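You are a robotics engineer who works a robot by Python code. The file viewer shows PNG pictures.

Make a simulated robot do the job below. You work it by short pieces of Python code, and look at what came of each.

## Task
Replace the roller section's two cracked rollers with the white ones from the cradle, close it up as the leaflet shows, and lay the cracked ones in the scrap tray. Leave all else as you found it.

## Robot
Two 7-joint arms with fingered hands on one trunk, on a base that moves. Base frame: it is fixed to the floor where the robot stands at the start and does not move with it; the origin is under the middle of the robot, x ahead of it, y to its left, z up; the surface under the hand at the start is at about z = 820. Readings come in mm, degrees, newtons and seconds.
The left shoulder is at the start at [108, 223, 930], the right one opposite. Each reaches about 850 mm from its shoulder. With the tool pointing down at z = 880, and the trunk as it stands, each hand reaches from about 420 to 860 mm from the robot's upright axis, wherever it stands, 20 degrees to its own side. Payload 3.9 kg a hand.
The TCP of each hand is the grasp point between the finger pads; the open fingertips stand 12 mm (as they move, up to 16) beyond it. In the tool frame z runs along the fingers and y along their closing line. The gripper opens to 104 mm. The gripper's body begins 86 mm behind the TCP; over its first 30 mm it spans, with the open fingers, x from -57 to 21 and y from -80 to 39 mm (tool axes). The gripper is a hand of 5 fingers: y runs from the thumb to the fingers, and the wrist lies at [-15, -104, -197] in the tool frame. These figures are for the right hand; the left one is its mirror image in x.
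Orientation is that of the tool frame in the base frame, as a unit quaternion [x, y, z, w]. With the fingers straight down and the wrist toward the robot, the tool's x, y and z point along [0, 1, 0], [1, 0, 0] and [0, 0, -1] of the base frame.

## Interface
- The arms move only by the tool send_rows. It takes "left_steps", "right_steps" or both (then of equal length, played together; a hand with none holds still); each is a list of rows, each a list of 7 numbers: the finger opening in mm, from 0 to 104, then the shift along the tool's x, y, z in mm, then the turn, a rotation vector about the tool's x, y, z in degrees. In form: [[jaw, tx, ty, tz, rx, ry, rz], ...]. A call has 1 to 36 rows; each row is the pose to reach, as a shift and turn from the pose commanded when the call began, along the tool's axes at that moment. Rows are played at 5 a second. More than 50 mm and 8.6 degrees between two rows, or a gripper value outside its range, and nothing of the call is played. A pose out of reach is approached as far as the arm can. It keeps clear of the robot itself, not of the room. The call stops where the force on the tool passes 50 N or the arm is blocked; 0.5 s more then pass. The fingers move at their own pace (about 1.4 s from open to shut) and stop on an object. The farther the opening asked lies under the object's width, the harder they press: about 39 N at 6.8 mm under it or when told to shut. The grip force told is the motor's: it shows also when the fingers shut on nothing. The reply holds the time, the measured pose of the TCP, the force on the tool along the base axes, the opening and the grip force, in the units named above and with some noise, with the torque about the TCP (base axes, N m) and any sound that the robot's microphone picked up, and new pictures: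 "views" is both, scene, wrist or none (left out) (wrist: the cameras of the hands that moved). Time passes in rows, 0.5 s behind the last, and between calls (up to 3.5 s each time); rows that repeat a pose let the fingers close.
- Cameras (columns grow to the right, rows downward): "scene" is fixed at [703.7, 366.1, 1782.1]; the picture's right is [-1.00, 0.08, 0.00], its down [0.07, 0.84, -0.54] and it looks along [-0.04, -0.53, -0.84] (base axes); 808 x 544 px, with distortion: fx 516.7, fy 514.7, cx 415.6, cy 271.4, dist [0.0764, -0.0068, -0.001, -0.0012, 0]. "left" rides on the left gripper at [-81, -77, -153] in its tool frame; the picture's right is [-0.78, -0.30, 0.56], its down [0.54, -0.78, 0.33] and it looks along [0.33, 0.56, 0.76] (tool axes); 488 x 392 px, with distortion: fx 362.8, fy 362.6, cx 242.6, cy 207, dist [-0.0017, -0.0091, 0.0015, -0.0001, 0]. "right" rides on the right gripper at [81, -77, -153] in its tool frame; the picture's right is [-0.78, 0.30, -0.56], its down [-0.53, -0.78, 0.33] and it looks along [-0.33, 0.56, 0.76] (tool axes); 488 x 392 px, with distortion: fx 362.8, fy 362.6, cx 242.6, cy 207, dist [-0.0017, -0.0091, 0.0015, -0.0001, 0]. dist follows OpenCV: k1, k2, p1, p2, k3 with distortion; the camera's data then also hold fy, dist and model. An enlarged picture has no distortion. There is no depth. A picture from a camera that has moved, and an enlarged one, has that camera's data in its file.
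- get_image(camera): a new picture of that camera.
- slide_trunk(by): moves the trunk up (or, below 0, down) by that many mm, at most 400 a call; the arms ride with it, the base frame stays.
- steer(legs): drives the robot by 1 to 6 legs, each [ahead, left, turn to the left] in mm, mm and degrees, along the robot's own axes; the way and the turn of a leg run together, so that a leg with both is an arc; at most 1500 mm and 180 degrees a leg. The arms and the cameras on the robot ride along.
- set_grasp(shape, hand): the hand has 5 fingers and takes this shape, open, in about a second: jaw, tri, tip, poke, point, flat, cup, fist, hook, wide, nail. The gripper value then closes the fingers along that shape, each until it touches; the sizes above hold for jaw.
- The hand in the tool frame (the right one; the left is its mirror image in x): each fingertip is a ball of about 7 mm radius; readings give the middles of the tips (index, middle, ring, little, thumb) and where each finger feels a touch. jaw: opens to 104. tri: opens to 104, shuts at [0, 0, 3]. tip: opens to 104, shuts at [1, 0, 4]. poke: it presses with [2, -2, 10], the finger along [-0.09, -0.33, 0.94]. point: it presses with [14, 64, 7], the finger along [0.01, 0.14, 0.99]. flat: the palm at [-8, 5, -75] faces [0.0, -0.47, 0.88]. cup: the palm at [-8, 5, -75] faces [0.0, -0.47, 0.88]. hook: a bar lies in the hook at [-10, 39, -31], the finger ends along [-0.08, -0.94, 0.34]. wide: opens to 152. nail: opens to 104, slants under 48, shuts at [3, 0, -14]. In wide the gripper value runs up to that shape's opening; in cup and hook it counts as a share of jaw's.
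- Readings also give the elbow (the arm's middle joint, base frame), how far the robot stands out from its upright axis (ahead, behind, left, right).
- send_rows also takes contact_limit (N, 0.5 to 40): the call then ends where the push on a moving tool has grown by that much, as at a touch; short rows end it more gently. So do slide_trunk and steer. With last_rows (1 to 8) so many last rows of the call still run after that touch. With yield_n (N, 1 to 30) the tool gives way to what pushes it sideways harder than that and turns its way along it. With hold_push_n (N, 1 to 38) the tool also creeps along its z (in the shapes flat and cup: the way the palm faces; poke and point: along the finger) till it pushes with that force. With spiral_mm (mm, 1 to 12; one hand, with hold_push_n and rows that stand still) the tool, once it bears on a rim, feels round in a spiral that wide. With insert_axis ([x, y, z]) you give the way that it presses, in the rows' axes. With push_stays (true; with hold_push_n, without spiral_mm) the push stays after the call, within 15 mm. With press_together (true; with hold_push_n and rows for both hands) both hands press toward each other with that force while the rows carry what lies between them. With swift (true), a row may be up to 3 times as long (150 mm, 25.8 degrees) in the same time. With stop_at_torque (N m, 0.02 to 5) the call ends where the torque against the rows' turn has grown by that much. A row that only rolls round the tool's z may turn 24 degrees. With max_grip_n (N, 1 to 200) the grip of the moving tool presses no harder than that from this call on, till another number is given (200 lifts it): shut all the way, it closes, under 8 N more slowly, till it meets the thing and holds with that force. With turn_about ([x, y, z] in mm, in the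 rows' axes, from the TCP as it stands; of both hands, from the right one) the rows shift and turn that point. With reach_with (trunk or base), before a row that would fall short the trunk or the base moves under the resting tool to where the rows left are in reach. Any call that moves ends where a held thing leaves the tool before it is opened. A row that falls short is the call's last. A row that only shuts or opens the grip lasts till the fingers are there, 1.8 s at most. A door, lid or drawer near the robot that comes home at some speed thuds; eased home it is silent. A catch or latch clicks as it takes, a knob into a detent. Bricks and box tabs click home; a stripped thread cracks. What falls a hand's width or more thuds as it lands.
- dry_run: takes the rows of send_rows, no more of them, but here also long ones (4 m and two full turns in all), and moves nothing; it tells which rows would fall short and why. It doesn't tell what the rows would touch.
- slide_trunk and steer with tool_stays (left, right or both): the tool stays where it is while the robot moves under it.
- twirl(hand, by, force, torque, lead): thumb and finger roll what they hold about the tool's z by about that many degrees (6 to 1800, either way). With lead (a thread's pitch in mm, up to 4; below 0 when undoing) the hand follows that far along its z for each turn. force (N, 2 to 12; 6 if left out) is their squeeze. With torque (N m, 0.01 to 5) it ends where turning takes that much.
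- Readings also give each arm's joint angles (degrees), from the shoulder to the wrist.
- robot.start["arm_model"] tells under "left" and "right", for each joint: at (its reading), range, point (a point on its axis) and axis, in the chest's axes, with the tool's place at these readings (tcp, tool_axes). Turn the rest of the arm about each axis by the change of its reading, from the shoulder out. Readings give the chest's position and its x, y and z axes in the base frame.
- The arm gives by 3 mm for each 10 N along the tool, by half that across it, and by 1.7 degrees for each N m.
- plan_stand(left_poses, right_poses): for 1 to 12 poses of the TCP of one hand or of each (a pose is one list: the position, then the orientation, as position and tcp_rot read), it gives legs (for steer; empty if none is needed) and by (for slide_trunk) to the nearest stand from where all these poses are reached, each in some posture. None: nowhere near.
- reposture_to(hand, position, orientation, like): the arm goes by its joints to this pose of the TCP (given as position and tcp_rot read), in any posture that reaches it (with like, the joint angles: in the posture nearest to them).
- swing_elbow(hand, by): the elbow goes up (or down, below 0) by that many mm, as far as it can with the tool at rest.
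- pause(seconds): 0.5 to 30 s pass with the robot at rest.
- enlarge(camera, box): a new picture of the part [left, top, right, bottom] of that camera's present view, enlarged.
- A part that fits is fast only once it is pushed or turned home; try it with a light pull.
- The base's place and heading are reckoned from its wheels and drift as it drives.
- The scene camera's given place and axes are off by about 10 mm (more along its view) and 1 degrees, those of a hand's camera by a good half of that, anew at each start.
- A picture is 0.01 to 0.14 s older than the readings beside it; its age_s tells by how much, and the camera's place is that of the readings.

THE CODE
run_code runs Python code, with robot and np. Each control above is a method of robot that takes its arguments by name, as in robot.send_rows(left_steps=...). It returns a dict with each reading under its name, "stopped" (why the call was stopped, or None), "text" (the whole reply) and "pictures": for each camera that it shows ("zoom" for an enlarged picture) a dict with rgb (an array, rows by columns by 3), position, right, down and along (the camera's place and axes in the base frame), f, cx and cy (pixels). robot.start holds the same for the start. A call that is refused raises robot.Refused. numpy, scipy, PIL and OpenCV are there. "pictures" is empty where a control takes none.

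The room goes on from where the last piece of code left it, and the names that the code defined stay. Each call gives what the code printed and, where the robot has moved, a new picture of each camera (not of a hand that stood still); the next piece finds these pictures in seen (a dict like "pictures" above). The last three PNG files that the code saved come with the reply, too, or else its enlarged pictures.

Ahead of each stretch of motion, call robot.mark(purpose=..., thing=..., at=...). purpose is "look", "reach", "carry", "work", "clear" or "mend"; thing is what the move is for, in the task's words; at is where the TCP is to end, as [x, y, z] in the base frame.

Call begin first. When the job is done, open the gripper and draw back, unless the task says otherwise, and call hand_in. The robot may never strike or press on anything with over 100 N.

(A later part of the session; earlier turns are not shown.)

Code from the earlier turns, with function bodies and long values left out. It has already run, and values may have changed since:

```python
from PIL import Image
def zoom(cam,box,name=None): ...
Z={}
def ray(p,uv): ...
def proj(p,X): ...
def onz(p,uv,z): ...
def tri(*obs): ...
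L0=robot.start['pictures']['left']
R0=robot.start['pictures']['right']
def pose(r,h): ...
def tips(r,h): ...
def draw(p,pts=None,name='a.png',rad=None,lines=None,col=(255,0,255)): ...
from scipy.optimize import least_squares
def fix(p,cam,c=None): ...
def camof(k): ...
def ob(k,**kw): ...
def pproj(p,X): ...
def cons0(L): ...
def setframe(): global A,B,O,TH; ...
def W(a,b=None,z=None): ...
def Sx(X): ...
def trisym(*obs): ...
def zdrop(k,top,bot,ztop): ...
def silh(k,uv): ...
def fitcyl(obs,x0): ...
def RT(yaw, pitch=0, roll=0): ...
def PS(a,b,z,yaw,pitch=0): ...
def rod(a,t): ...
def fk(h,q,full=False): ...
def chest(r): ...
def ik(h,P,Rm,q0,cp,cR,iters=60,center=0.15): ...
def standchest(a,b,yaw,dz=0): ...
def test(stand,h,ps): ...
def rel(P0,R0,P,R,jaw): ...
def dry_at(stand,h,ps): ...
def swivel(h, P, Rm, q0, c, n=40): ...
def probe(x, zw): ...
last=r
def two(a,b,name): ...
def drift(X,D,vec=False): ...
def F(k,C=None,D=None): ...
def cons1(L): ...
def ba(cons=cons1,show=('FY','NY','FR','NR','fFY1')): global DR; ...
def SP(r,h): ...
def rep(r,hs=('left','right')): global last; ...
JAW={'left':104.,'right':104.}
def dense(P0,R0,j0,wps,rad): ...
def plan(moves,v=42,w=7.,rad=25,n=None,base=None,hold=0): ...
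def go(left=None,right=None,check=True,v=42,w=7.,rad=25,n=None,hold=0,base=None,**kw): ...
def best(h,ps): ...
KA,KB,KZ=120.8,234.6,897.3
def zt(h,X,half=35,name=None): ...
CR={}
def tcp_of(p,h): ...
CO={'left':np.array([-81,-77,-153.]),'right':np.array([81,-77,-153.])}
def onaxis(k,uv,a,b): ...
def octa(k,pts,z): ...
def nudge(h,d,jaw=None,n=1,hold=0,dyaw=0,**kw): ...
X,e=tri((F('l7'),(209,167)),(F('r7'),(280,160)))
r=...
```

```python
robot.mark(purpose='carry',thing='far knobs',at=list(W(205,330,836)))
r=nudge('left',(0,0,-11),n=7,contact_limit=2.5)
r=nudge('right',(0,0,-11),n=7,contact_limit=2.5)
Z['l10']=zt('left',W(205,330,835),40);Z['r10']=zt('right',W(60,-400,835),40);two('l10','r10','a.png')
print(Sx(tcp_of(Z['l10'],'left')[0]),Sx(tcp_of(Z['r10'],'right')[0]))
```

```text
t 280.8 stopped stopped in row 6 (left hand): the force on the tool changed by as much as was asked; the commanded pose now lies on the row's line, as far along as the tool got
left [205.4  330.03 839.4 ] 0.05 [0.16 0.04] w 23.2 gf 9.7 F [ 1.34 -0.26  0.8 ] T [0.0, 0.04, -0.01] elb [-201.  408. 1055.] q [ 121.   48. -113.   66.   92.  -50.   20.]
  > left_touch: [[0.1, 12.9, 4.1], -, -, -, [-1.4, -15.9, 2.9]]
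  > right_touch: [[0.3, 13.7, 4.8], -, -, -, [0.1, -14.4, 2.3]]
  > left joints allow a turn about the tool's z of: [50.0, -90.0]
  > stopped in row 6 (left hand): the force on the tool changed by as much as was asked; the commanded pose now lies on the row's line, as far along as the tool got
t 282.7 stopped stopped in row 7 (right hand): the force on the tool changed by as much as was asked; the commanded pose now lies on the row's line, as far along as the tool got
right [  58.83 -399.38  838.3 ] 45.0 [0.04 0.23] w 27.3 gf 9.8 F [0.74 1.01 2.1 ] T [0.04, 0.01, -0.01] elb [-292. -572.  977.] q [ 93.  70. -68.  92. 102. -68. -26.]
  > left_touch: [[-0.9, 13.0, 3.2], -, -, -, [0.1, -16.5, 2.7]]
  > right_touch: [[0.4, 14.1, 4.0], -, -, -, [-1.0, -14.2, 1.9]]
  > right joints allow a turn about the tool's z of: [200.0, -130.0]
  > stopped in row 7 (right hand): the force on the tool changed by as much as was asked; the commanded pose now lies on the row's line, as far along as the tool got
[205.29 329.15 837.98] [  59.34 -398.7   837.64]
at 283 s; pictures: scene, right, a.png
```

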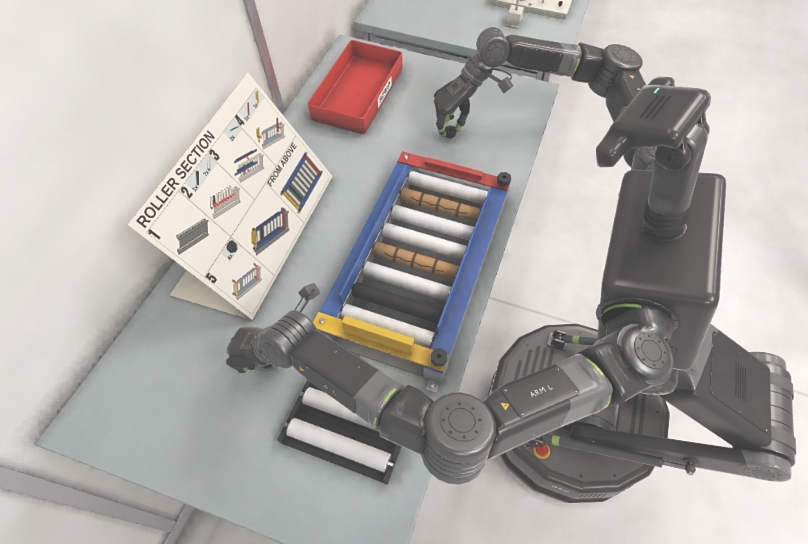

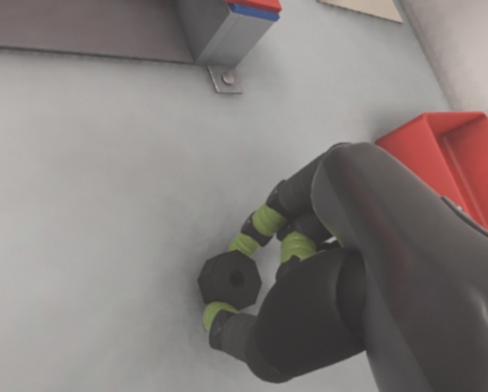

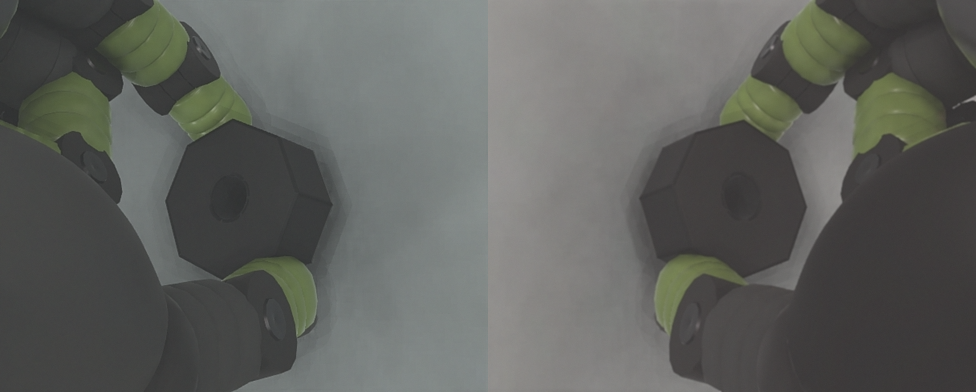

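```python
def toolray(h,uv,p=None):
    p0=dict(L0 if h=='left' else R0) if p is None else dict(p)
    p0['position']=CO[h];p0['right'],p0['down'],p0['along']=CR[h].T
    return ray(fix(p0,h),uv)
for n,uv in (('DIP',(222,215)),('PIP',(195,186)),('tip',(228,233)),('thumbIP',(262,345)),('midDIP',(203,268))):
    o,d=toolray('left',uv);x={'tip':0,'midDIP':2,'thumbIP':-9}.get(n,-8);print(n,o+d*(x-o[0])/d[0])
TGT={'left':None,'right':None}
def est(h,n=1):
    P,R=pose(last,h);Ps=[P,tcp_of(robot.get_image(camera=h)['pictures'][h],h)[0]]
    if TGT[h] is not None: Ps+=[TGT[h]]*n
    return np.mean(Ps,0),R
_go=go;_nudge=nudge
def go(left=None,right=None,**kw):
    mv={h:m for h,m in (('left',left),('right',right)) if m}
    base={h:est(h) for h in mv}
    for h in mv:
        mv[h]=[tuple(np.where(np.isnan(np.array(w[:3],float)),Sx(base[h][0]),np.array(w[:3],float)))+(base[h][1] if w[3] is None else w[3],w[4]) for w in mv[h]]
    r=_go(base=base,**mv,**kw)
    for h in mv: TGT[h]=None if r['stopped'] else W(*mv[h][-1][:3])
    return r
def nudge(h,d,**kw):
    r=_nudge(h,d,**kw)
    TGT[h]=None if (r['stopped'] or TGT[h] is None) else TGT[h]+d[0]*A+d[1]*B+np.array([0,0,d[2]])
    return r
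N_=np.nan
def grip(left=None,right=None,n=1,**kw):
    rows={}
    for h,j in (('left',left),('right',right)):
        if j is not None: rows[h+'_steps']=[[float(j),0,0,0,0,0,0]]*n;JAW[h]=j
    return rep(robot.send_rows(**rows,**kw),tuple(k[:-6] for k in rows))
robot.mark(purpose='clear',thing='far knobs',at=list(W(205,330,838)))
grip(42,42)
robot.mark(purpose='reach',thing='near knobs',at=list(W(-KA,KB,935)))
r=go(left=[(N_,N_,955,0,44),(-KA,KB+15,960,-60,44),(-KA,KB,935,-67.5,44)],right=[(N_,N_,950,45,44),(-KA,-KB,955,24,44),(-KA,-KB,935,22.5,44)],rad=45)
Z['l11']=zt('left',W(-KA,KB,885),45);Z['r11']=zt('right',W(-KA,-KB,885),45);two('l11','r11','a.png')
```

```text
DIP [ -8.    32.74 -15.18]
PIP [ -8.    44.62 -33.18]
tip [ 0.   30.95 -0.22]
thumbIP [ -9.   -38.41 -19.93]
midDIP [  2.     1.94 -30.84]
t 284.4 stopped None
left [205.48 329.63 839.2 ] 0.05 [0.16 0.04] w 41.6 gf 0.0 F [-0.18 -0.09  0.3 ] T [0.01, 0.0, -0.02] elb [-201.  408. 1055.] q [ 121.   48. -113.   67.   92.  -50.   20.]
right [  58.11 -399.49  839.5 ] 45.16 [0.04 0.23] w 43.0 gf 0.0 F [ 0.19  0.31 -0.2 ] T [-0.02, 0.04, 0.01] elb [-292. -572.  980.] q [ 93.  70. -68.  92. 102. -68. -26.]
  > left_mean force: [-0.31, -0.11, 0.24]
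  > right_mean force: [-0.21, -0.01, 0.48]
  > left joints allow a turn about the tool's z of: [50.0, -90.0]
  > right joints allow a turn about the tool's z of: [200.0, -130.0]
t 288.4 stopped None
left [-120.45  234.99  935.5 ] -67.2 [-0.05  0.1 ] w 42.7 gf 0.0 F [ 0.21 -0.68 -0.5 ] T [-0.02, 0.02, 0.0] elb [-380.  498. 1025.] q [136.  84. -96. 121. 124. -78. -27.]
right [-119.91 -235.72  934.6 ] 22.62 [ 0.11 -0.04] w 44.5 gf 0.1 F [-0.56 -1.15  0.5 ] T [0.03, 0.01, 0.02] elb [-279. -563. 1028.] q [113.  68. -63. 141.  90. -87.  53.]
  > left joints allow a turn about the tool's z of: [160.0, -190.0]
  > right joints allow a turn about the tool's z of: [150.0, -220.0]
at 288 s; pictures: scene, right, left, a.png
```

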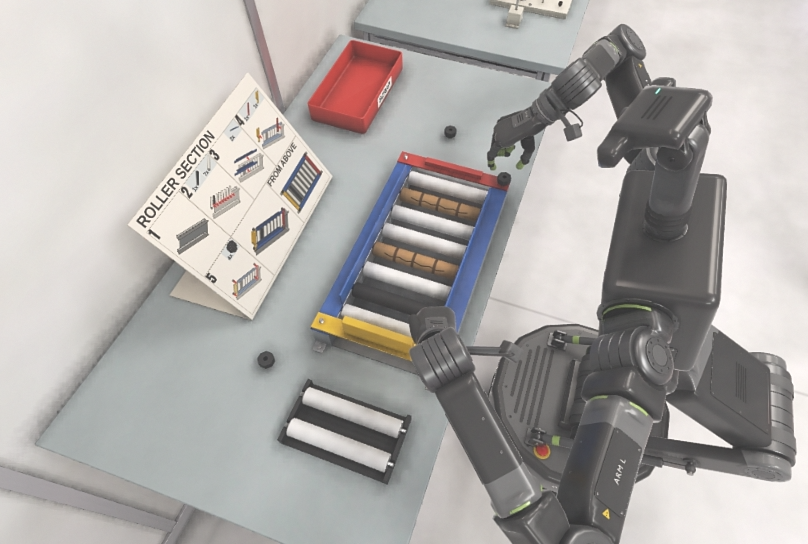

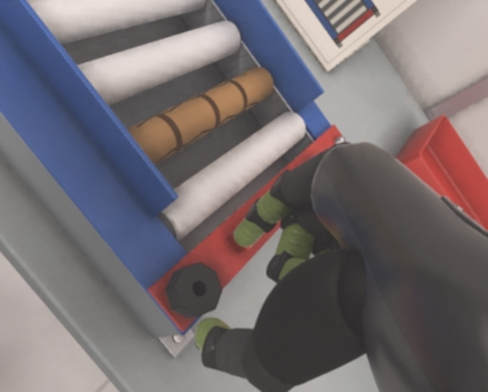

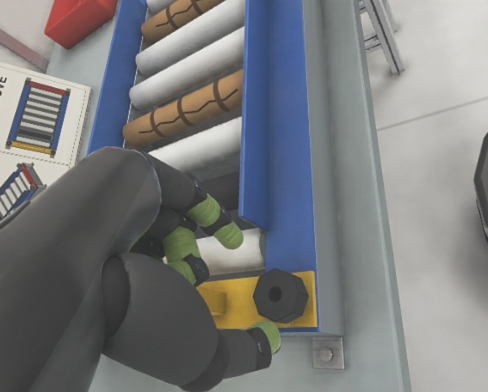

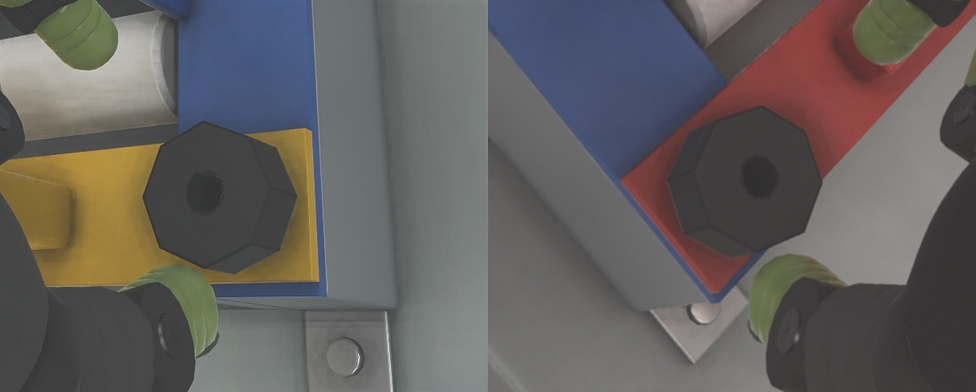

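```python
for h,k,uv in (('left','l11',(205,193)),('right','r11',(271,177))):
    Pk=Sx(onz(F(k),uv,900.3));Pc=Sx(tcp_of(Z[k],h)[0]);print(h,'knob',Pk,'camTCP',Pc,'est',Sx(est(h)[0]))
Z['s11']=zoom('scene',[245,295,345,375],'a.png');Z['s11b']=zoom('scene',[385,110,485,180],'b.png')
robot.mark(purpose='reach',thing='near knobs',at=list(W(-KA,KB,KZ)))
r=go(left=[(-KA,KB,899,-67.5,40)],right=[(-KA,-KB,897.5,22.5,42)],v=15,hold=1)
Z['l12']=zt('left',W(-KA,KB,895));Z['r12']=zt('right',W(-KA,-KB,895));two('l12','r12','c.png')
```

```text
left knob [-119.3   235.93  900.3 ] camTCP [-120.54  234.07  935.73] est [-120.6   234.55  935.41]
right knob [-120.55 -232.62  900.3 ] camTCP [-117.96 -233.25  934.78] est [-119.56 -234.52  934.79]
t 289.8 stopped None
left [-121.83  235.33  901.2 ] -67.77 [0.06 0.15] w 40.1 gf 0.1 F [-0.13  0.05 -0.7 ] T [-0.01, 0.0, -0.03] elb [-388.  503. 1013.] q [132.  86. -97. 124. 121. -73. -29.]
right [-119.05 -235.2   897.9 ] 22.29 [-0.24  0.34] w 43.8 gf 0.1 F [ 0.38 -1.04 -0.3 ] T [0.01, -0.01, 0.0] elb [-288. -571. 1010.] q [108.  70. -66. 144.  84. -83.  54.]
  > left joints allow a turn about the tool's z of: [160.0, -60.0]
  > right joints allow a turn about the tool's z of: [0.0, -230.0]
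at 290 s; pictures: scene, right, left, a.png, b.png, c.png
```

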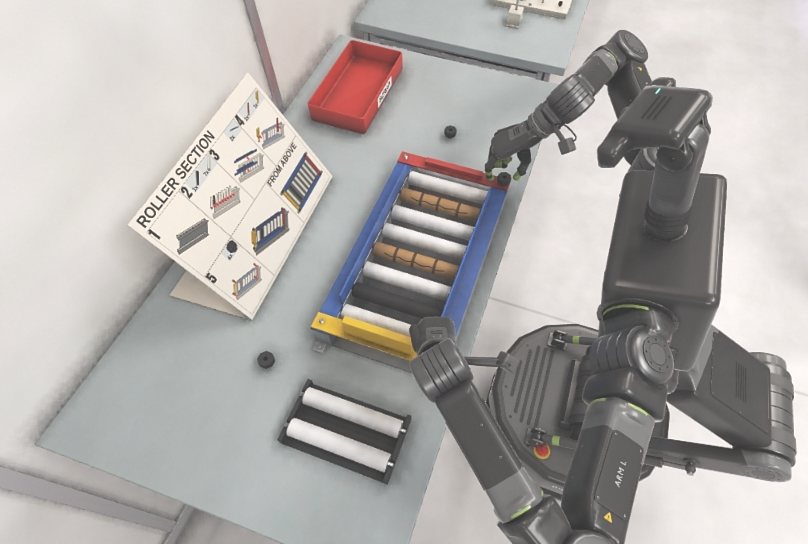

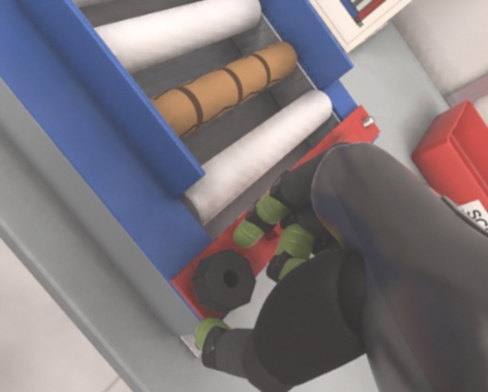

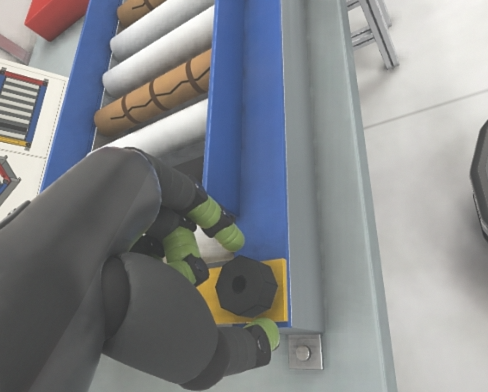

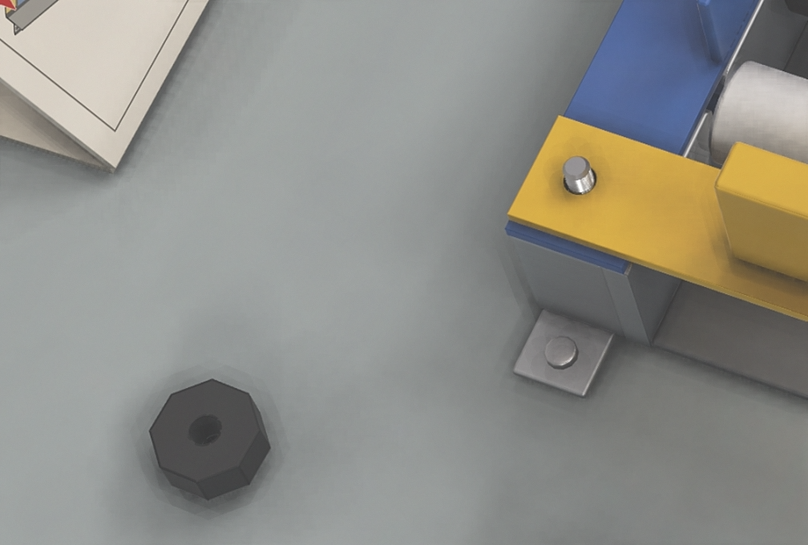

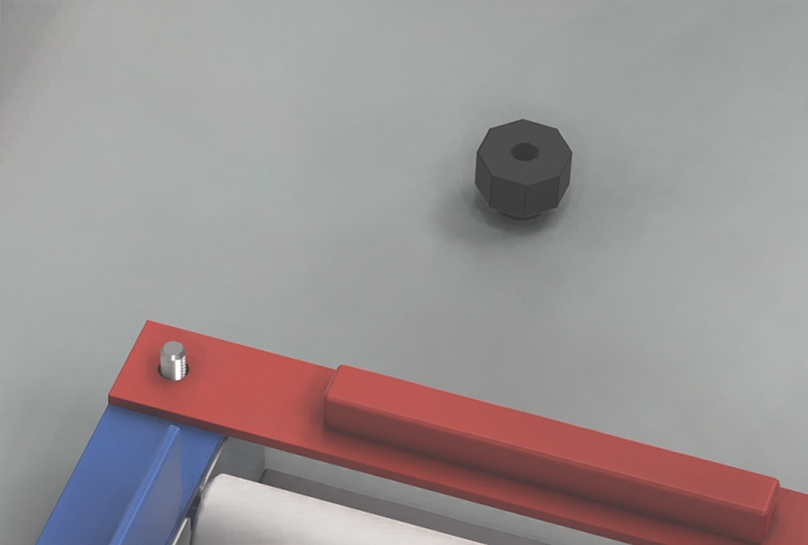

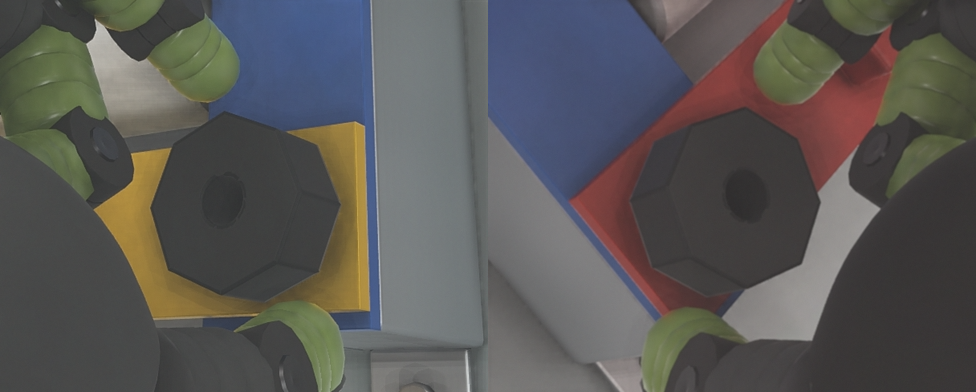

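```python
def knobtool(k,pts,Rc=15.72):
    # top-face corners -> centre in the tool frame, depth from size; assumes top square to tool z
    h=camof(k);Q=[]
    for uv in pts:
        o,d=toolray(h,uv,Z[k]);Q.append(o+d*(0-o[2])/d[2])
    Q=np.array(Q)
    s=least_squares(lambda x:np.hypot(*(Q[:,:2]-x[:2]).T)-x[2],[0,0,15]).x
    return o+(np.array([s[0],s[1],0])-o)*Rc/s[2]
print('l3',knobtool('l3',[(230,110),(286,131),(304,189),(278,256),(226,287),(172,266),(156,204),(180,140)]))
print('l12',knobtool('l12',[(225,112),(281,135),(300,196),(273,263),(220,293),(167,270),(151,206),(174,141)]))
print('r12',knobtool('r12',[(253,108),(308,139),(332,204),(313,268),(259,289),(207,258),(182,192),(199,129)]))
for h,k,uv in (('left','l12',(224,199)),('right','r12',(258,196))):
    Pk=Sx(onz(F(k),uv,900.3));Pc=Sx(tcp_of(Z[k],h)[0]);print(h,'knob',Pk,'camTCP',Pc,'est',Sx(est(h)[0]))
robot.mark(purpose='work',thing='near left knob',at=list(W(-KA,KB,KZ+8)))
r=rep(robot.twirl(hand='left',by=-1800,force=10,lead=-1.25),('left',));TGT['left']=None
Z['l13']=zt('left',W(-KA,KB,900),name='a.png')
```

```text
l3 [ 0.6   1.01 -1.65]
l12 [ 2.79 -0.67 -1.92]
r12 [ 1.5  -2.93 -1.54]
left knob [-120.25  236.02  900.3 ] camTCP [-122.69  234.61  899.34] est [-121.77  234.85  899.85]
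right knob [-121.92 -234.93  900.3 ] camTCP [-118.12 -235.51  898.51] est [-119.32 -235.1   897.97]
t 364.5 stopped None
left [-116.87  235.12  902.4 ] -28.17 [ 0.47 -0.82] w 34.7 gf 0.2 F [-0.75  0.64 -0.1 ] T [-0.01, -0.01, -0.01] elb [-408.  503. 1003.] q [ 154.   90. -114.  136.   97.  -72.   21.]
  > left_mean force: [-0.01, 0.01, -0.37]
  > right_mean force: [0.01, 0.11, 0.14]
  > fingers rolled: -940.0
  > strokes: 6
at 365 s; pictures: scene, left, a.png
```

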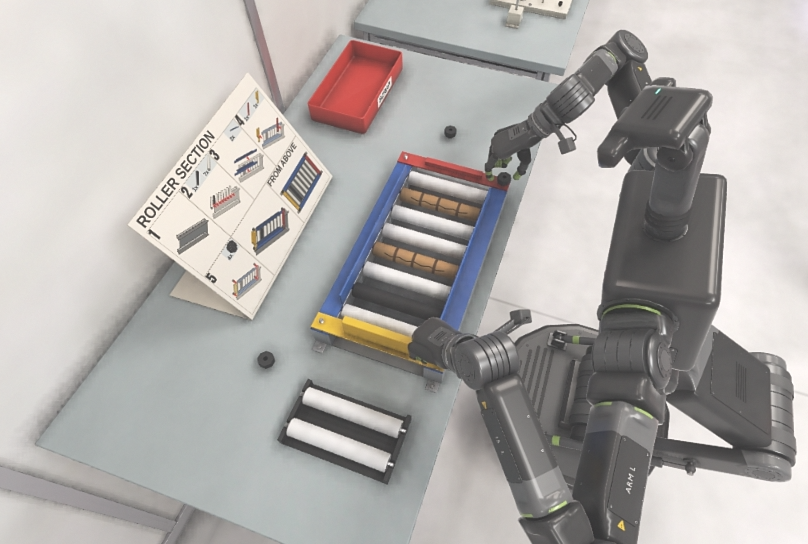

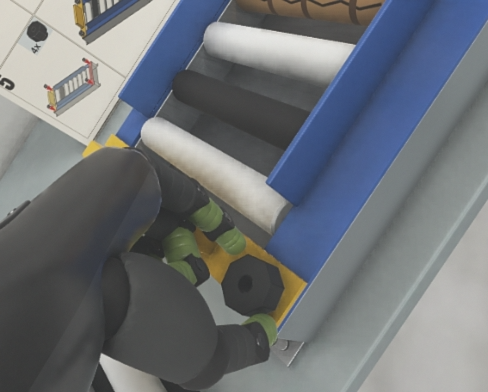

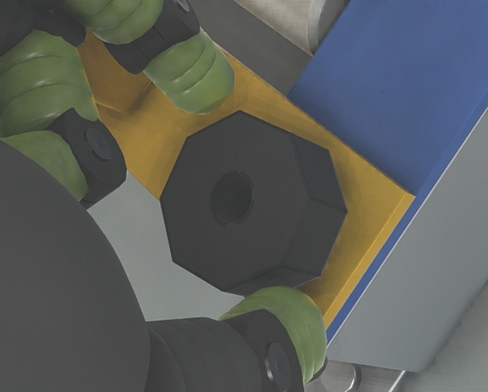

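```python
kt=knobtool('l13',[(240,110),(292,133),(310,196),(281,268),(226,296),(173,262),(160,201),(187,138)]);print(kt)
Pk=Sx(onz(F('l13'),(231,197),903.5));Pc=Sx(tcp_of(Z['l13'],'left')[0]);print(Pk,Pc,Pk-Pc)
d=Pk-Pc
robot.mark(purpose='work',thing='near left knob',at=list(W(-KA,KB,KZ+8)))
nudge('left',(0.7*d[0],0.7*d[1],-1.0),jaw=35)
r=rep(robot.twirl(hand='left',by=-900,force=10,lead=-1.25),('left',));TGT['left']=None
Z['l14']=zt('left',W(-KA,KB,905),name='a.png')
```

```text
[-2.02 -3.52 -3.69]
[-121.03  235.41  903.5 ] [-119.26  235.06  902.64] [-1.77  0.35  0.86]
t 365.2 stopped None
left [-119.58  235.73  903.1 ] -28.17 [ 0.47 -0.82] w 34.7 gf 0.0 F [-0.36  0.05  0.2 ] T [0.02, -0.03, -0.01] elb [-408.  503. 1003.] q [ 153.   91. -114.  137.   96.  -72.   21.]
  > left joints allow a turn about the tool's z of: [200.0, -30.0]
t 410.5 stopped it has come off its thread and is still held
left [-120.01  236.41  908.9 ] -18.52 [ 0.87 -1.08] w 23.8 gf 9.3 F [ 0.03 -0.54 -0.5 ] T [0.02, 0.01, 0.01] elb [-408.  502. 1007.] q [ 146.   90. -104.  139.   92.  -75.   34.]
  > left_touch: [[0.0, 16.4, 4.0], -, -, -, [0.2, -14.0, 2.6]]
  > fingers rolled: -550.0
  > strokes: 4
  > stopped: it has come off its thread and is still held
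at 410 s; pictures: scene, left, a.png
```

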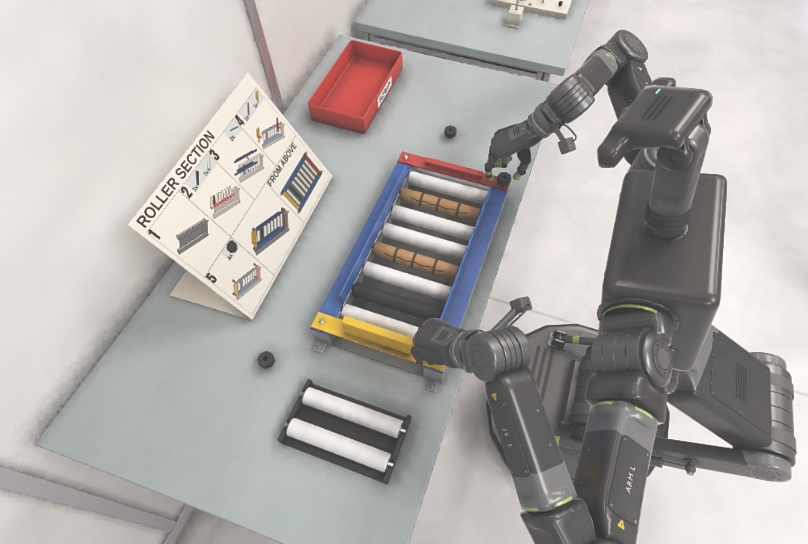

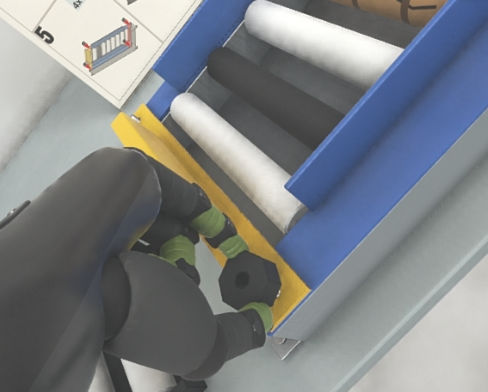

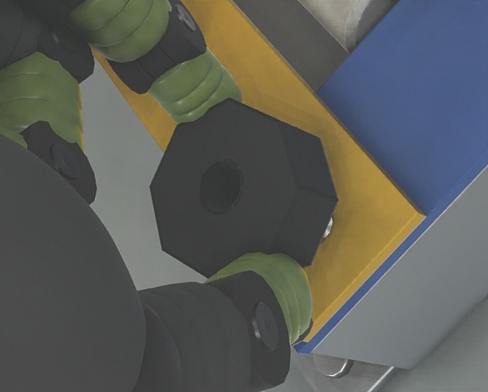

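```python
JAW['left']=0.
robot.mark(purpose='work',thing='near right knob',at=list(W(-KA,-KB,KZ+8)))
r=rep(robot.twirl(hand='right',by=-1800,force=10,lead=-1.25),('right',));TGT['right']=None
Z['r15']=zt('right',W(-KA,-KB,900),name='a.png');print(Sx(tcp_of(Z['r15'],'right')[0]))
```

```text
t 476.7 stopped None
right [-120.07 -234.91  902.4 ] -128.13 [-0.56  0.18] w 32.4 gf 0.0 F [ 0.4  -0.14 -0.4 ] T [-0.07, 0.01, -0.02] elb [-171. -429. 1139.] q [ 135.   32. -108.  111.  129. -116. -157.]
  > left_mean force: [0.12, -0.08, -0.22]
  > left_touch: [[1.2, 14.9, 3.6], -, -, -, [0.4, -14.9, 3.1]]
  > right_mean force: [-0.53, 0.29, -0.05]
  > fingers rolled: -930.0
  > strokes: 6
[-119.74 -234.44  902.07]
at 477 s; pictures: scene, right, a.png
```

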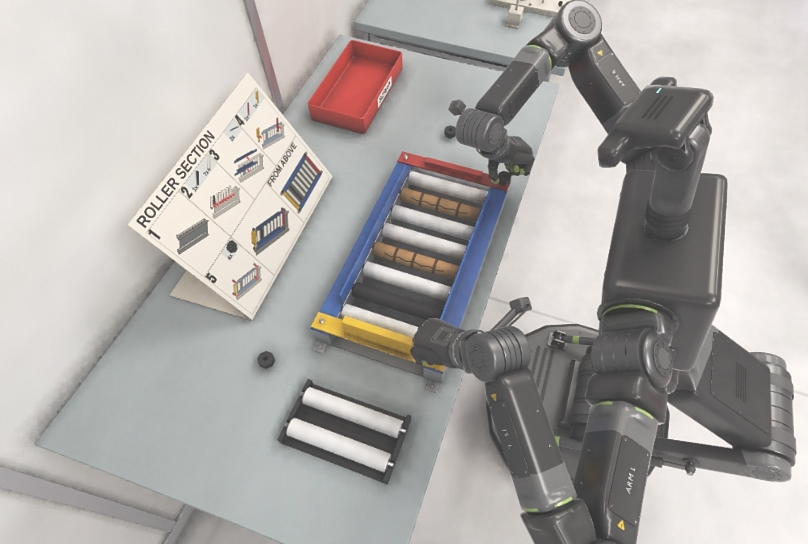

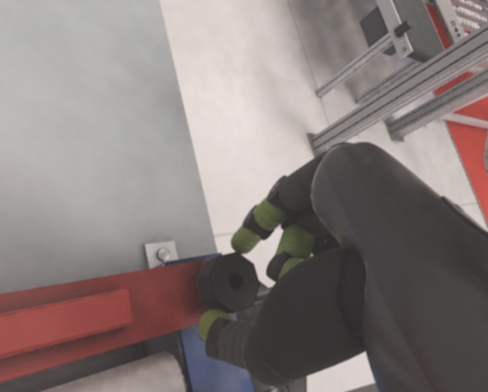

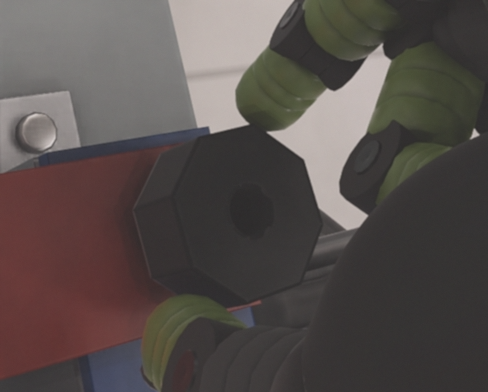

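```python
print(knobtool('r15',[(251,124),(303,156),(322,226),(302,289),(250,305),(199,272),(174,201),(194,139)]))
r=rep(robot.twirl(hand='right',by=-900,force=10,lead=-1.25),('right',));TGT['right']=None
Z['r16']=zt('right',W(-KA,-KB,905),name='a.png');print(Sx(tcp_of(Z['r16'],'right')[0]))
```

```text
[-1.33 -2.7  -1.78]
t 521.5 stopped it has come off its thread and is still held
right [-120.04 -235.45  907.8 ] -127.97 [-0.76  0.43] w 24.6 gf 9.7 F [ 0.11  0.71 -0.5 ] T [0.03, 0.01, -0.02] elb [-174. -427. 1146.] q [ 137.   32. -109.  111.  130. -115. -158.]
  > left_touch: [[0.5, 14.9, 4.2], -, -, -, [-0.2, -14.2, 4.0]]
  > right_touch: [[-0.2, 13.9, 3.5], -, -, -, [-0.8, -16.2, 2.8]]
  > fingers rolled: -540.0
  > strokes: 4
  > stopped: it has come off its thread and is still held
[-118.01 -233.98  905.85]
at 521 s; pictures: scene, right, a.png
```

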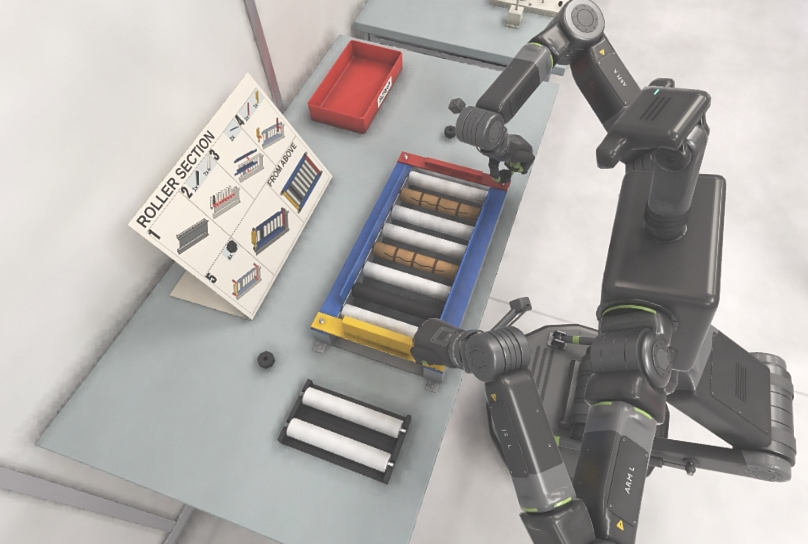

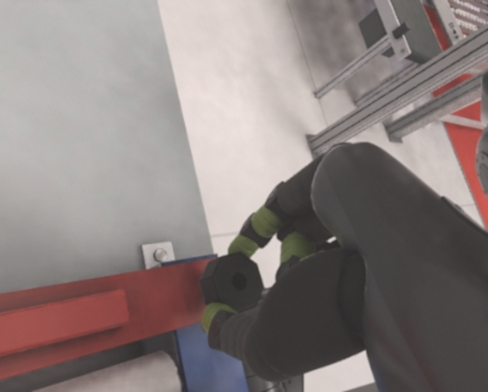

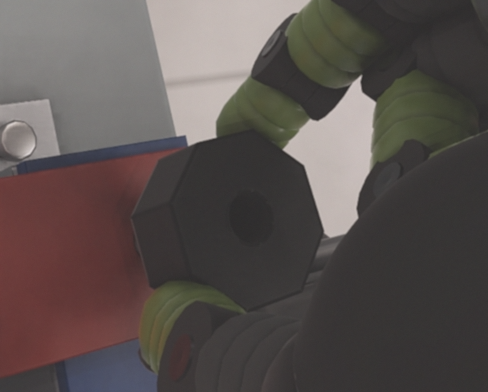

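```python
JAW['right']=0.
robot.mark(purpose='carry',thing='near knobs',at=list(W(205,400,838)))
r=go(left=[(N_,N_,955,None,0),(205,400,935,0,0),(205,400,843,0,0)],right=[(N_,N_,945,None,0),(-20,-400,935,95,0),(-20,-400,843,90,0)],rad=35,w=7.5)
r=nudge('left',(0,0,-11),n=7,contact_limit=2.5)
r=nudge('right',(0,0,-11),n=7,contact_limit=2.5)
Z['l17']=zt('left',W(205,400,835),40);Z['r17']=zt('right',W(-20,-400,835),40);two('l17','r17','a.png')
```

```text
t 526.6 stopped None
left [206.82 399.34 842.6 ] -0.11 [0.16 0.04] w 22.8 gf 10.5 F [-0.49  0.1  -0.5 ] T [0.01, -0.01, -0.02] elb [-206.  414. 1046.] q [ 118.   50. -109.   55.   99.  -51.    4.]
right [ -18.86 -400.36  843.2 ] 90.03 [0.2  0.16] w 22.9 gf 9.7 F [ 0.27  0.13 -0.5 ] T [-0.01, -0.01, -0.02] elb [-304. -570. 1053.] q [ 133.   70. -120.   89.  136.  -78.  -79.]
  > left_touch: [[0.2, 15.1, 4.1], -, -, -, [0.0, -14.3, 3.7]]
  > right_touch: [[0.0, 13.5, 4.1], -, -, -, [-0.2, -16.1, 3.1]]
  > left joints allow a turn about the tool's z of: [30.0, -90.0]
  > right joints allow a turn about the tool's z of: [230.0, -110.0]
t 527.9 stopped stopped in row 4 (left hand): the force on the tool changed by as much as was asked; the commanded pose now lies on the row's line, as far along as the tool got
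left [205.66 399.45 841.3 ] -0.11 [0.16 0.04] w 22.8 gf 9.9 F [1.8  0.63 1.6 ] T [0.0, -0.03, -0.01] elb [-205.  417. 1043.] q [ 117.   50. -109.   56.   99.  -51.    5.]
  > left_touch: [[-0.2, 14.4, 3.5], -, -, -, [-0.1, -13.8, 2.6]]
  > right_touch: [[-0.8, 14.3, 3.7], -, -, -, [-0.2, -16.9, 3.4]]
  > left joints allow a turn about the tool's z of: [30.0, -90.0]
  > stopped in row 4 (left hand): the force on the tool changed by as much as was asked; the commanded pose now lies on the row's line, as far along as the tool got
t 529.5 stopped stopped in row 5 (right hand): the force on the tool changed by as much as was asked; the commanded pose now lies on the row's line, as far along as the tool got
right [ -19.62 -400.38  839.  ] 90.14 [0.2  0.16] w 23.0 gf 10.1 F [-0.64 -0.75  0.2 ] T [-0.03, 0.01, 0.04] elb [-306. -571. 1049.] q [ 132.   70. -120.   89.  136.  -78.  -79.]
  > left_touch: [[0.5, 15.7, 3.4], -, -, -, [0.3, -14.1, 3.3]]
  > right_touch: [[-0.2, 14.3, 3.8], -, -, -, [-0.5, -16.1, 3.1]]
  > right joints allow a turn about the tool's z of: [220.0, -110.0]
  > stopped in row 5 (right hand): the force on the tool changed by as much as was asked; the commanded pose now lies on the row's line, as far along as the tool got
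at 530 s; pictures: scene, right, left, a.png
```

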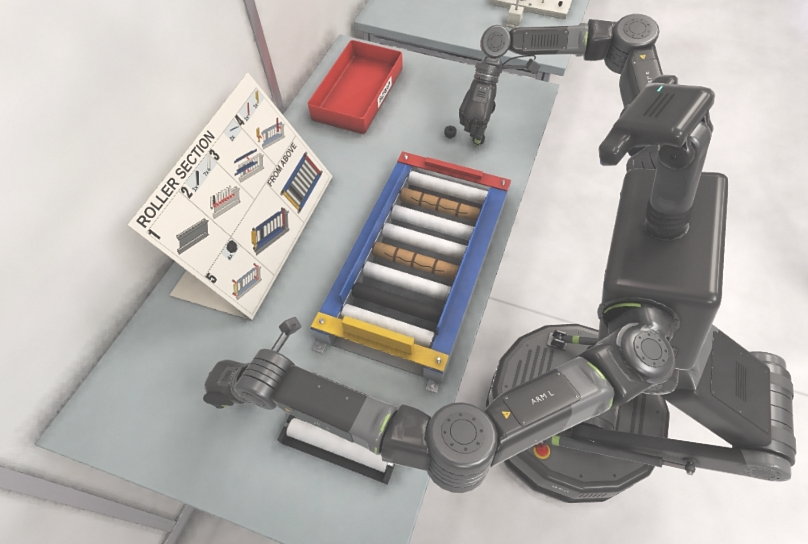

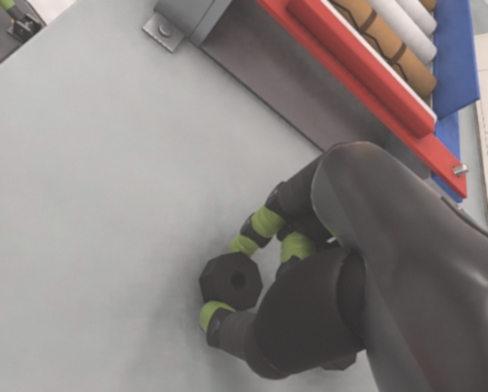

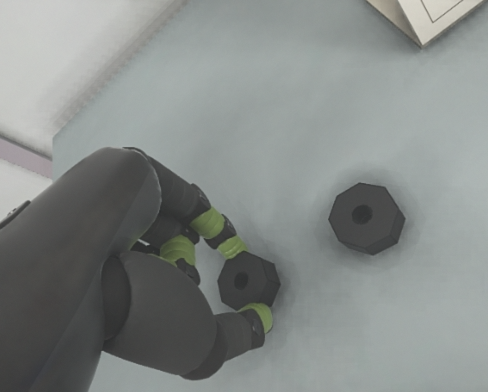

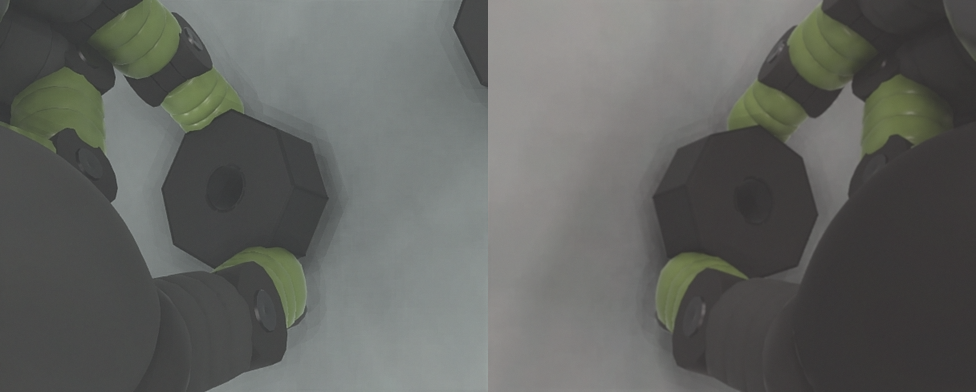

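```python
Z['sA']=zoom('scene',[297,300,367,347]);Z['sB']=zoom('scene',[400,338,470,385]);Z['sC']=zoom('scene',[380,138,450,185]);Z['sD']=zoom('scene',[462,160,532,207])
Image.fromarray(np.hstack([Z['sA']['rgb'],Z['sB']['rgb']])).save('a.png');Image.fromarray(np.hstack([Z['sC']['rgb'],Z['sD']['rgb']])).save('b.png')
robot.mark(purpose='clear',thing='near knobs',at=list(W(205,400,838)))
grip(42,42)
robot.mark(purpose='reach',thing='end bars',at=list(W(0,KB,975)))
r=go(left=[(N_,N_,965,0,50),(0,KB,975,-90,70)],right=[(N_,N_,940,90,50),(0,-KB,945,90,70)],rad=50)
r=robot.set_grasp(shape='tri',hand='left');r=rep(robot.set_grasp(shape='tri',hand='right'));JAW['left']=JAW['right']=104.
print(r['left_fingertips'],r['right_fingertips'])
```

```text
t 531.2 stopped None
left [205.58 399.86 841.  ] -0.11 [ 0.19 -0.12] w 41.5 gf 0.1 F [-0.18 -0.09  0.4 ] T [-0.02, -0.06, 0.01] elb [-205.  417. 1043.] q [ 117.   50. -109.   56.   99.  -51.    5.]
right [ -19.61 -400.16  838.7 ] 90.14 [0.2  0.16] w 39.9 gf 0.1 F [ 0.15 -1.26  0.3 ] T [-0.01, 0.0, 0.03] elb [-306. -571. 1049.] q [ 132.   70. -120.   89.  136.  -78.  -79.]
  > left_mean force: [0.0, -0.14, 0.38]
  > right_mean force: [-0.4, 0.05, 0.3]
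  > left joints allow a turn about the tool's z of: [30.0, -90.0]
  > right joints allow a turn about the tool's z of: [220.0, -110.0]
t 535.2 stopped None
left [ -0.15 233.48 975.5 ] -90.2 [-0.22 -0.05] w 70.2 gf 0.0 F [ 0.1   0.27 -0.3 ] T [0.02, 0.0, -0.02] elb [-253.  442. 1069.] q [124.  58. -89.  83. 132. -91. -58.]
right [  -0.27 -235.1   947.8 ] 90.25 [0.11 0.03] w 72.9 gf 0.1 F [-0.31  0.19 -0.4 ] T [0.03, -0.01, -0.02] elb [-232. -515. 1121.] q [ 137.   51. -112.   93.  140.  -71.  -56.]
  > left joints allow a turn about the tool's z of: [70.0, -240.0]
  > right joints allow a turn about the tool's z of: [230.0, -120.0]
t 537.1 stopped None
left [  0.16 233.52 975.2 ] -89.97 [-0.09 -0.14] w 96.8 gf 0.1 F [-0.63 -0.07  0.2 ] T [0.01, 0.0, 0.0] elb [-253.  442. 1069.] q [124.  58. -89.  83. 132. -91. -58.]
right [   0.03 -235.29  947.6 ] 90.14 [0.09 0.14] w 96.4 gf 0.1 F [-0.18  0.14 -0.5 ] T [-0.01, 0.02, 0.01] elb [-235. -512. 1120.] q [ 137.   51. -112.   93.  140.  -71.  -56.]
[[-8.9, 58.9, 3.5], [8.9, 59.4, 4.4], [24.5, -7.2, -55.1], [36.1, -7.6, -62.4], [0.2, -60.3, 2.1]] [[8.1, 55.9, 4.3], [-9.3, 56.3, 4.2], [-25.2, -7.4, -56.5], [-35.9, -7.7, -62.4], [-0.4, -59.8, 1.7]]
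at 537 s; pictures: scene, right, left, a.png, b.png
```

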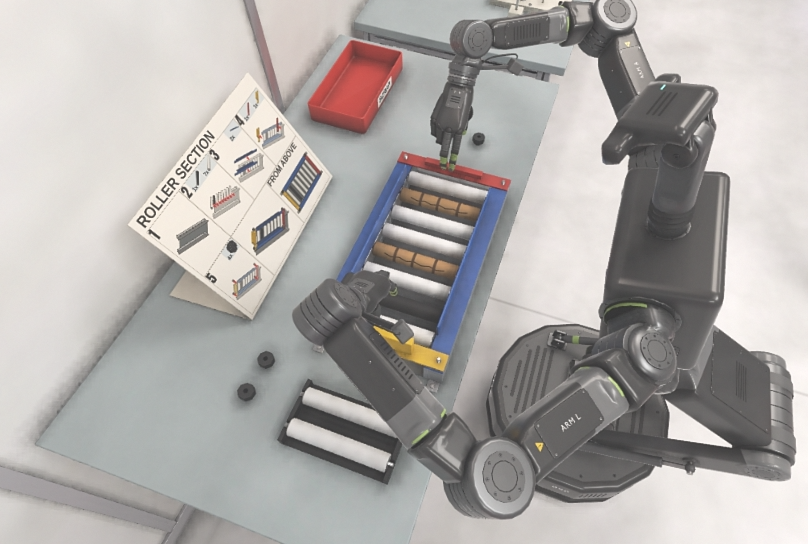

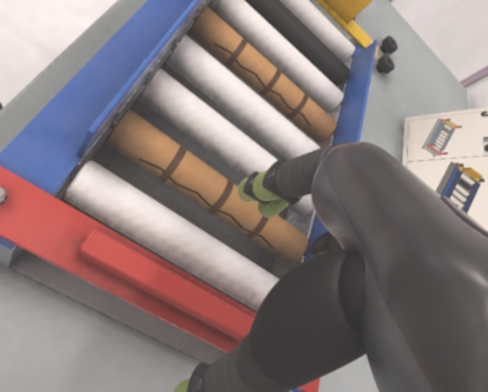

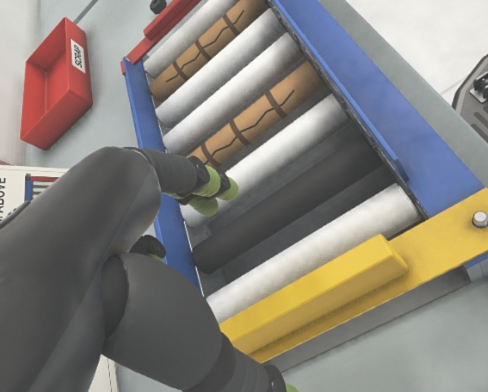

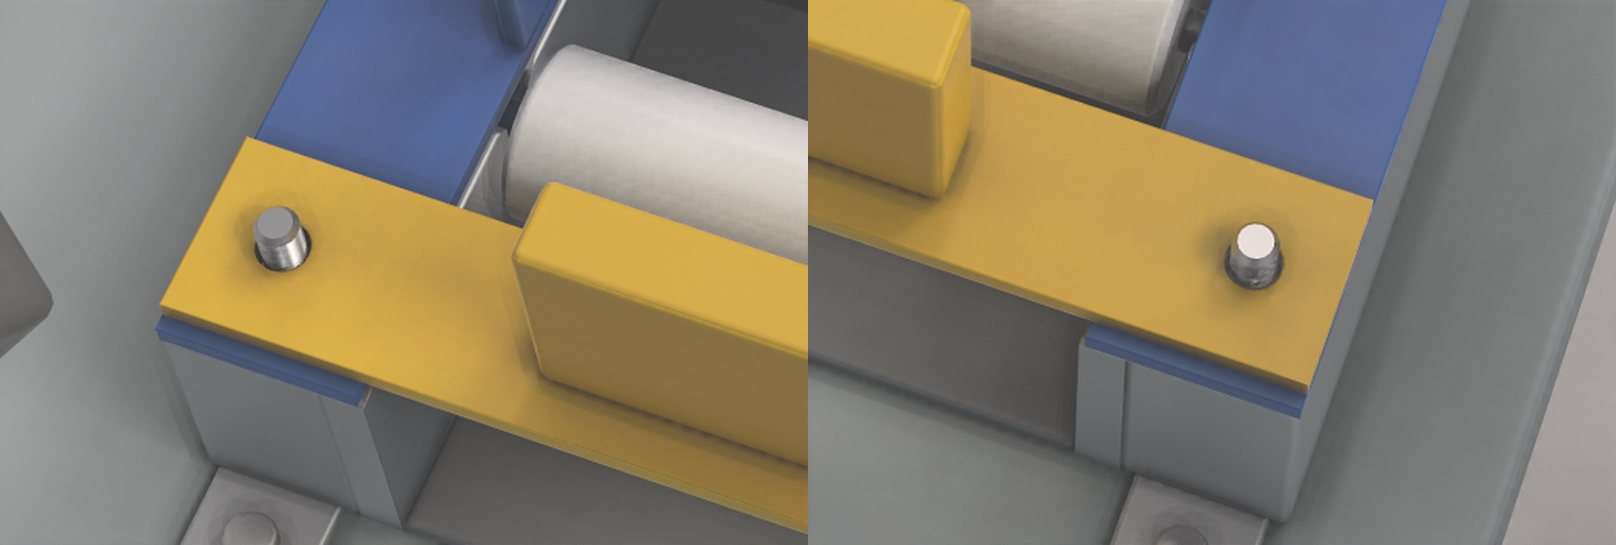

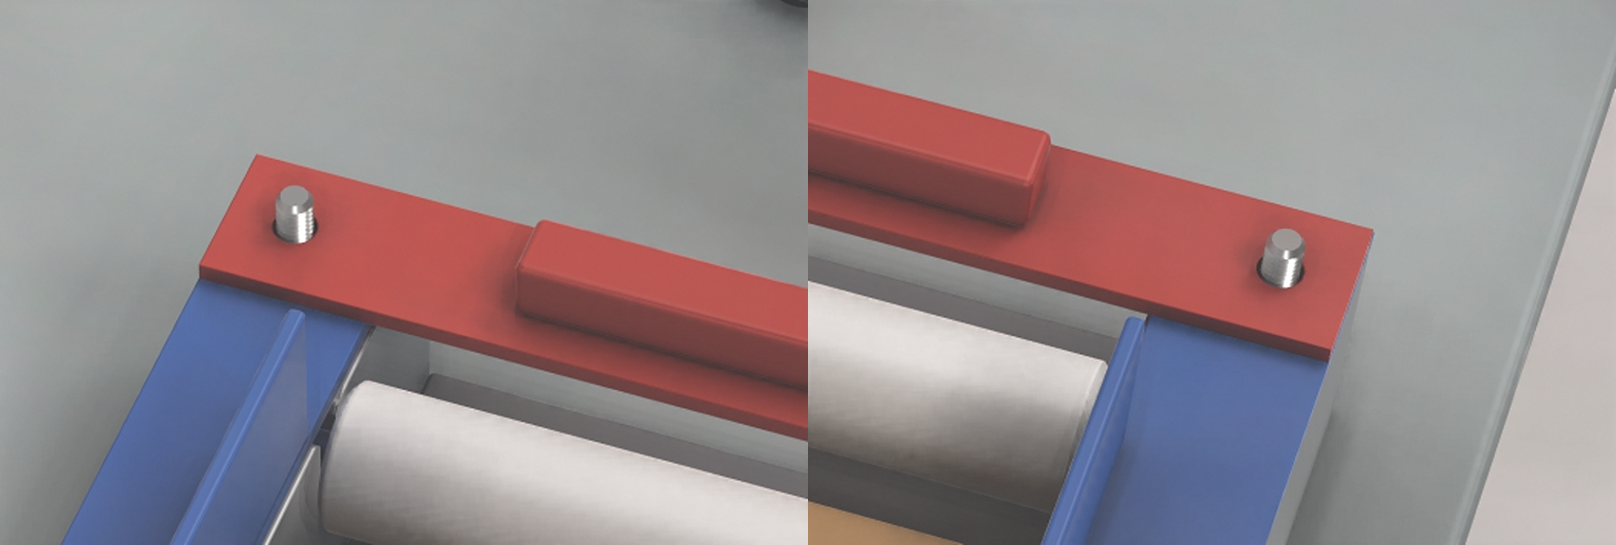

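```python
STUD={}
for k,n,top,hole,c1,c2 in (('sA','FY',(277,223),(283,246),(247,137),(160,303)),('sB','NY',(447,241),(446,262),(564,201),(498,384)),('sC','FR',(294,196),(295,226),(256,155),(200,265)),('sD','NR',(478,241),(473,271),(565,231),(521,349))):
    STUD[n]=Sx(onz(F(k),top,886.4));print(n,STUD[n],Sx(onz(F(k),hole,877.8)),Sx(onz(F(k),c1,877.8)),Sx(onz(F(k),c2,877.8)))
print('hole dia',np.linalg.norm(onz(F('sA'),(255,246),877.8)-onz(F('sA'),(311,246),877.8)))
robot.mark(purpose='reach',thing='end bars',at=list(W(0,KB,914)))
r=go(left=[(0,KB,940,-90,44),(0,KB,913,-90,30)],right=[(0,-KB,915,90,44),(0,-KB,890.5,90,30)],v=20,hold=1)
print(Sx(est('left')[0]),Sx(est('right')[0]))
```

```text
FY [121.07 234.45 886.4 ] [121.33 234.56 877.8 ] [136.14 217.77 877.8 ] [136.23 251.41 877.8 ]
NY [-120.5   234.26  886.4 ] [-120.7   234.28  877.8 ] [-135.47  217.58  877.8 ] [-135.24  251.24  877.8 ]
FR [ 121.41 -235.01  886.4 ] [ 121.29 -234.96  877.8 ] [ 136.21 -251.34  877.8 ] [ 135.96 -217.76  877.8 ]
NR [-120.37 -235.38  886.4 ] [-120.68 -235.21  877.8 ] [-135.43 -251.99  877.8 ] [-134.97 -218.53  877.8 ]
hole dia 9.518390038775703
t 539.9 stopped None
left [  0.09 236.03 915.5 ] -89.97 [0.22 0.05] w 29.5 gf 0.2 F [ 0.26 -0.32  0.  ] T [-0.02, -0.04, -0.01] elb [-263.  455. 1043.] q [117.  62. -90.  88. 129. -85. -61.]
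right [  -0.45 -234.96  891.3 ] 90.25 [0.09 0.14] w 29.5 gf 0.0 F [ 0.49 -0.1   0.5 ] T [-0.01, -0.01, 0.0] elb [-234. -522. 1099.] q [ 132.   53. -115.   96.  138.  -65.  -58.]
  > left joints allow a turn about the tool's z of: [110.0, -230.0]
  > right joints allow a turn about the tool's z of: [220.0, -130.0]
[  0.15 235.48 914.16] [  -0.18 -234.69  890.93]
at 540 s; pictures: scene, right, left
```

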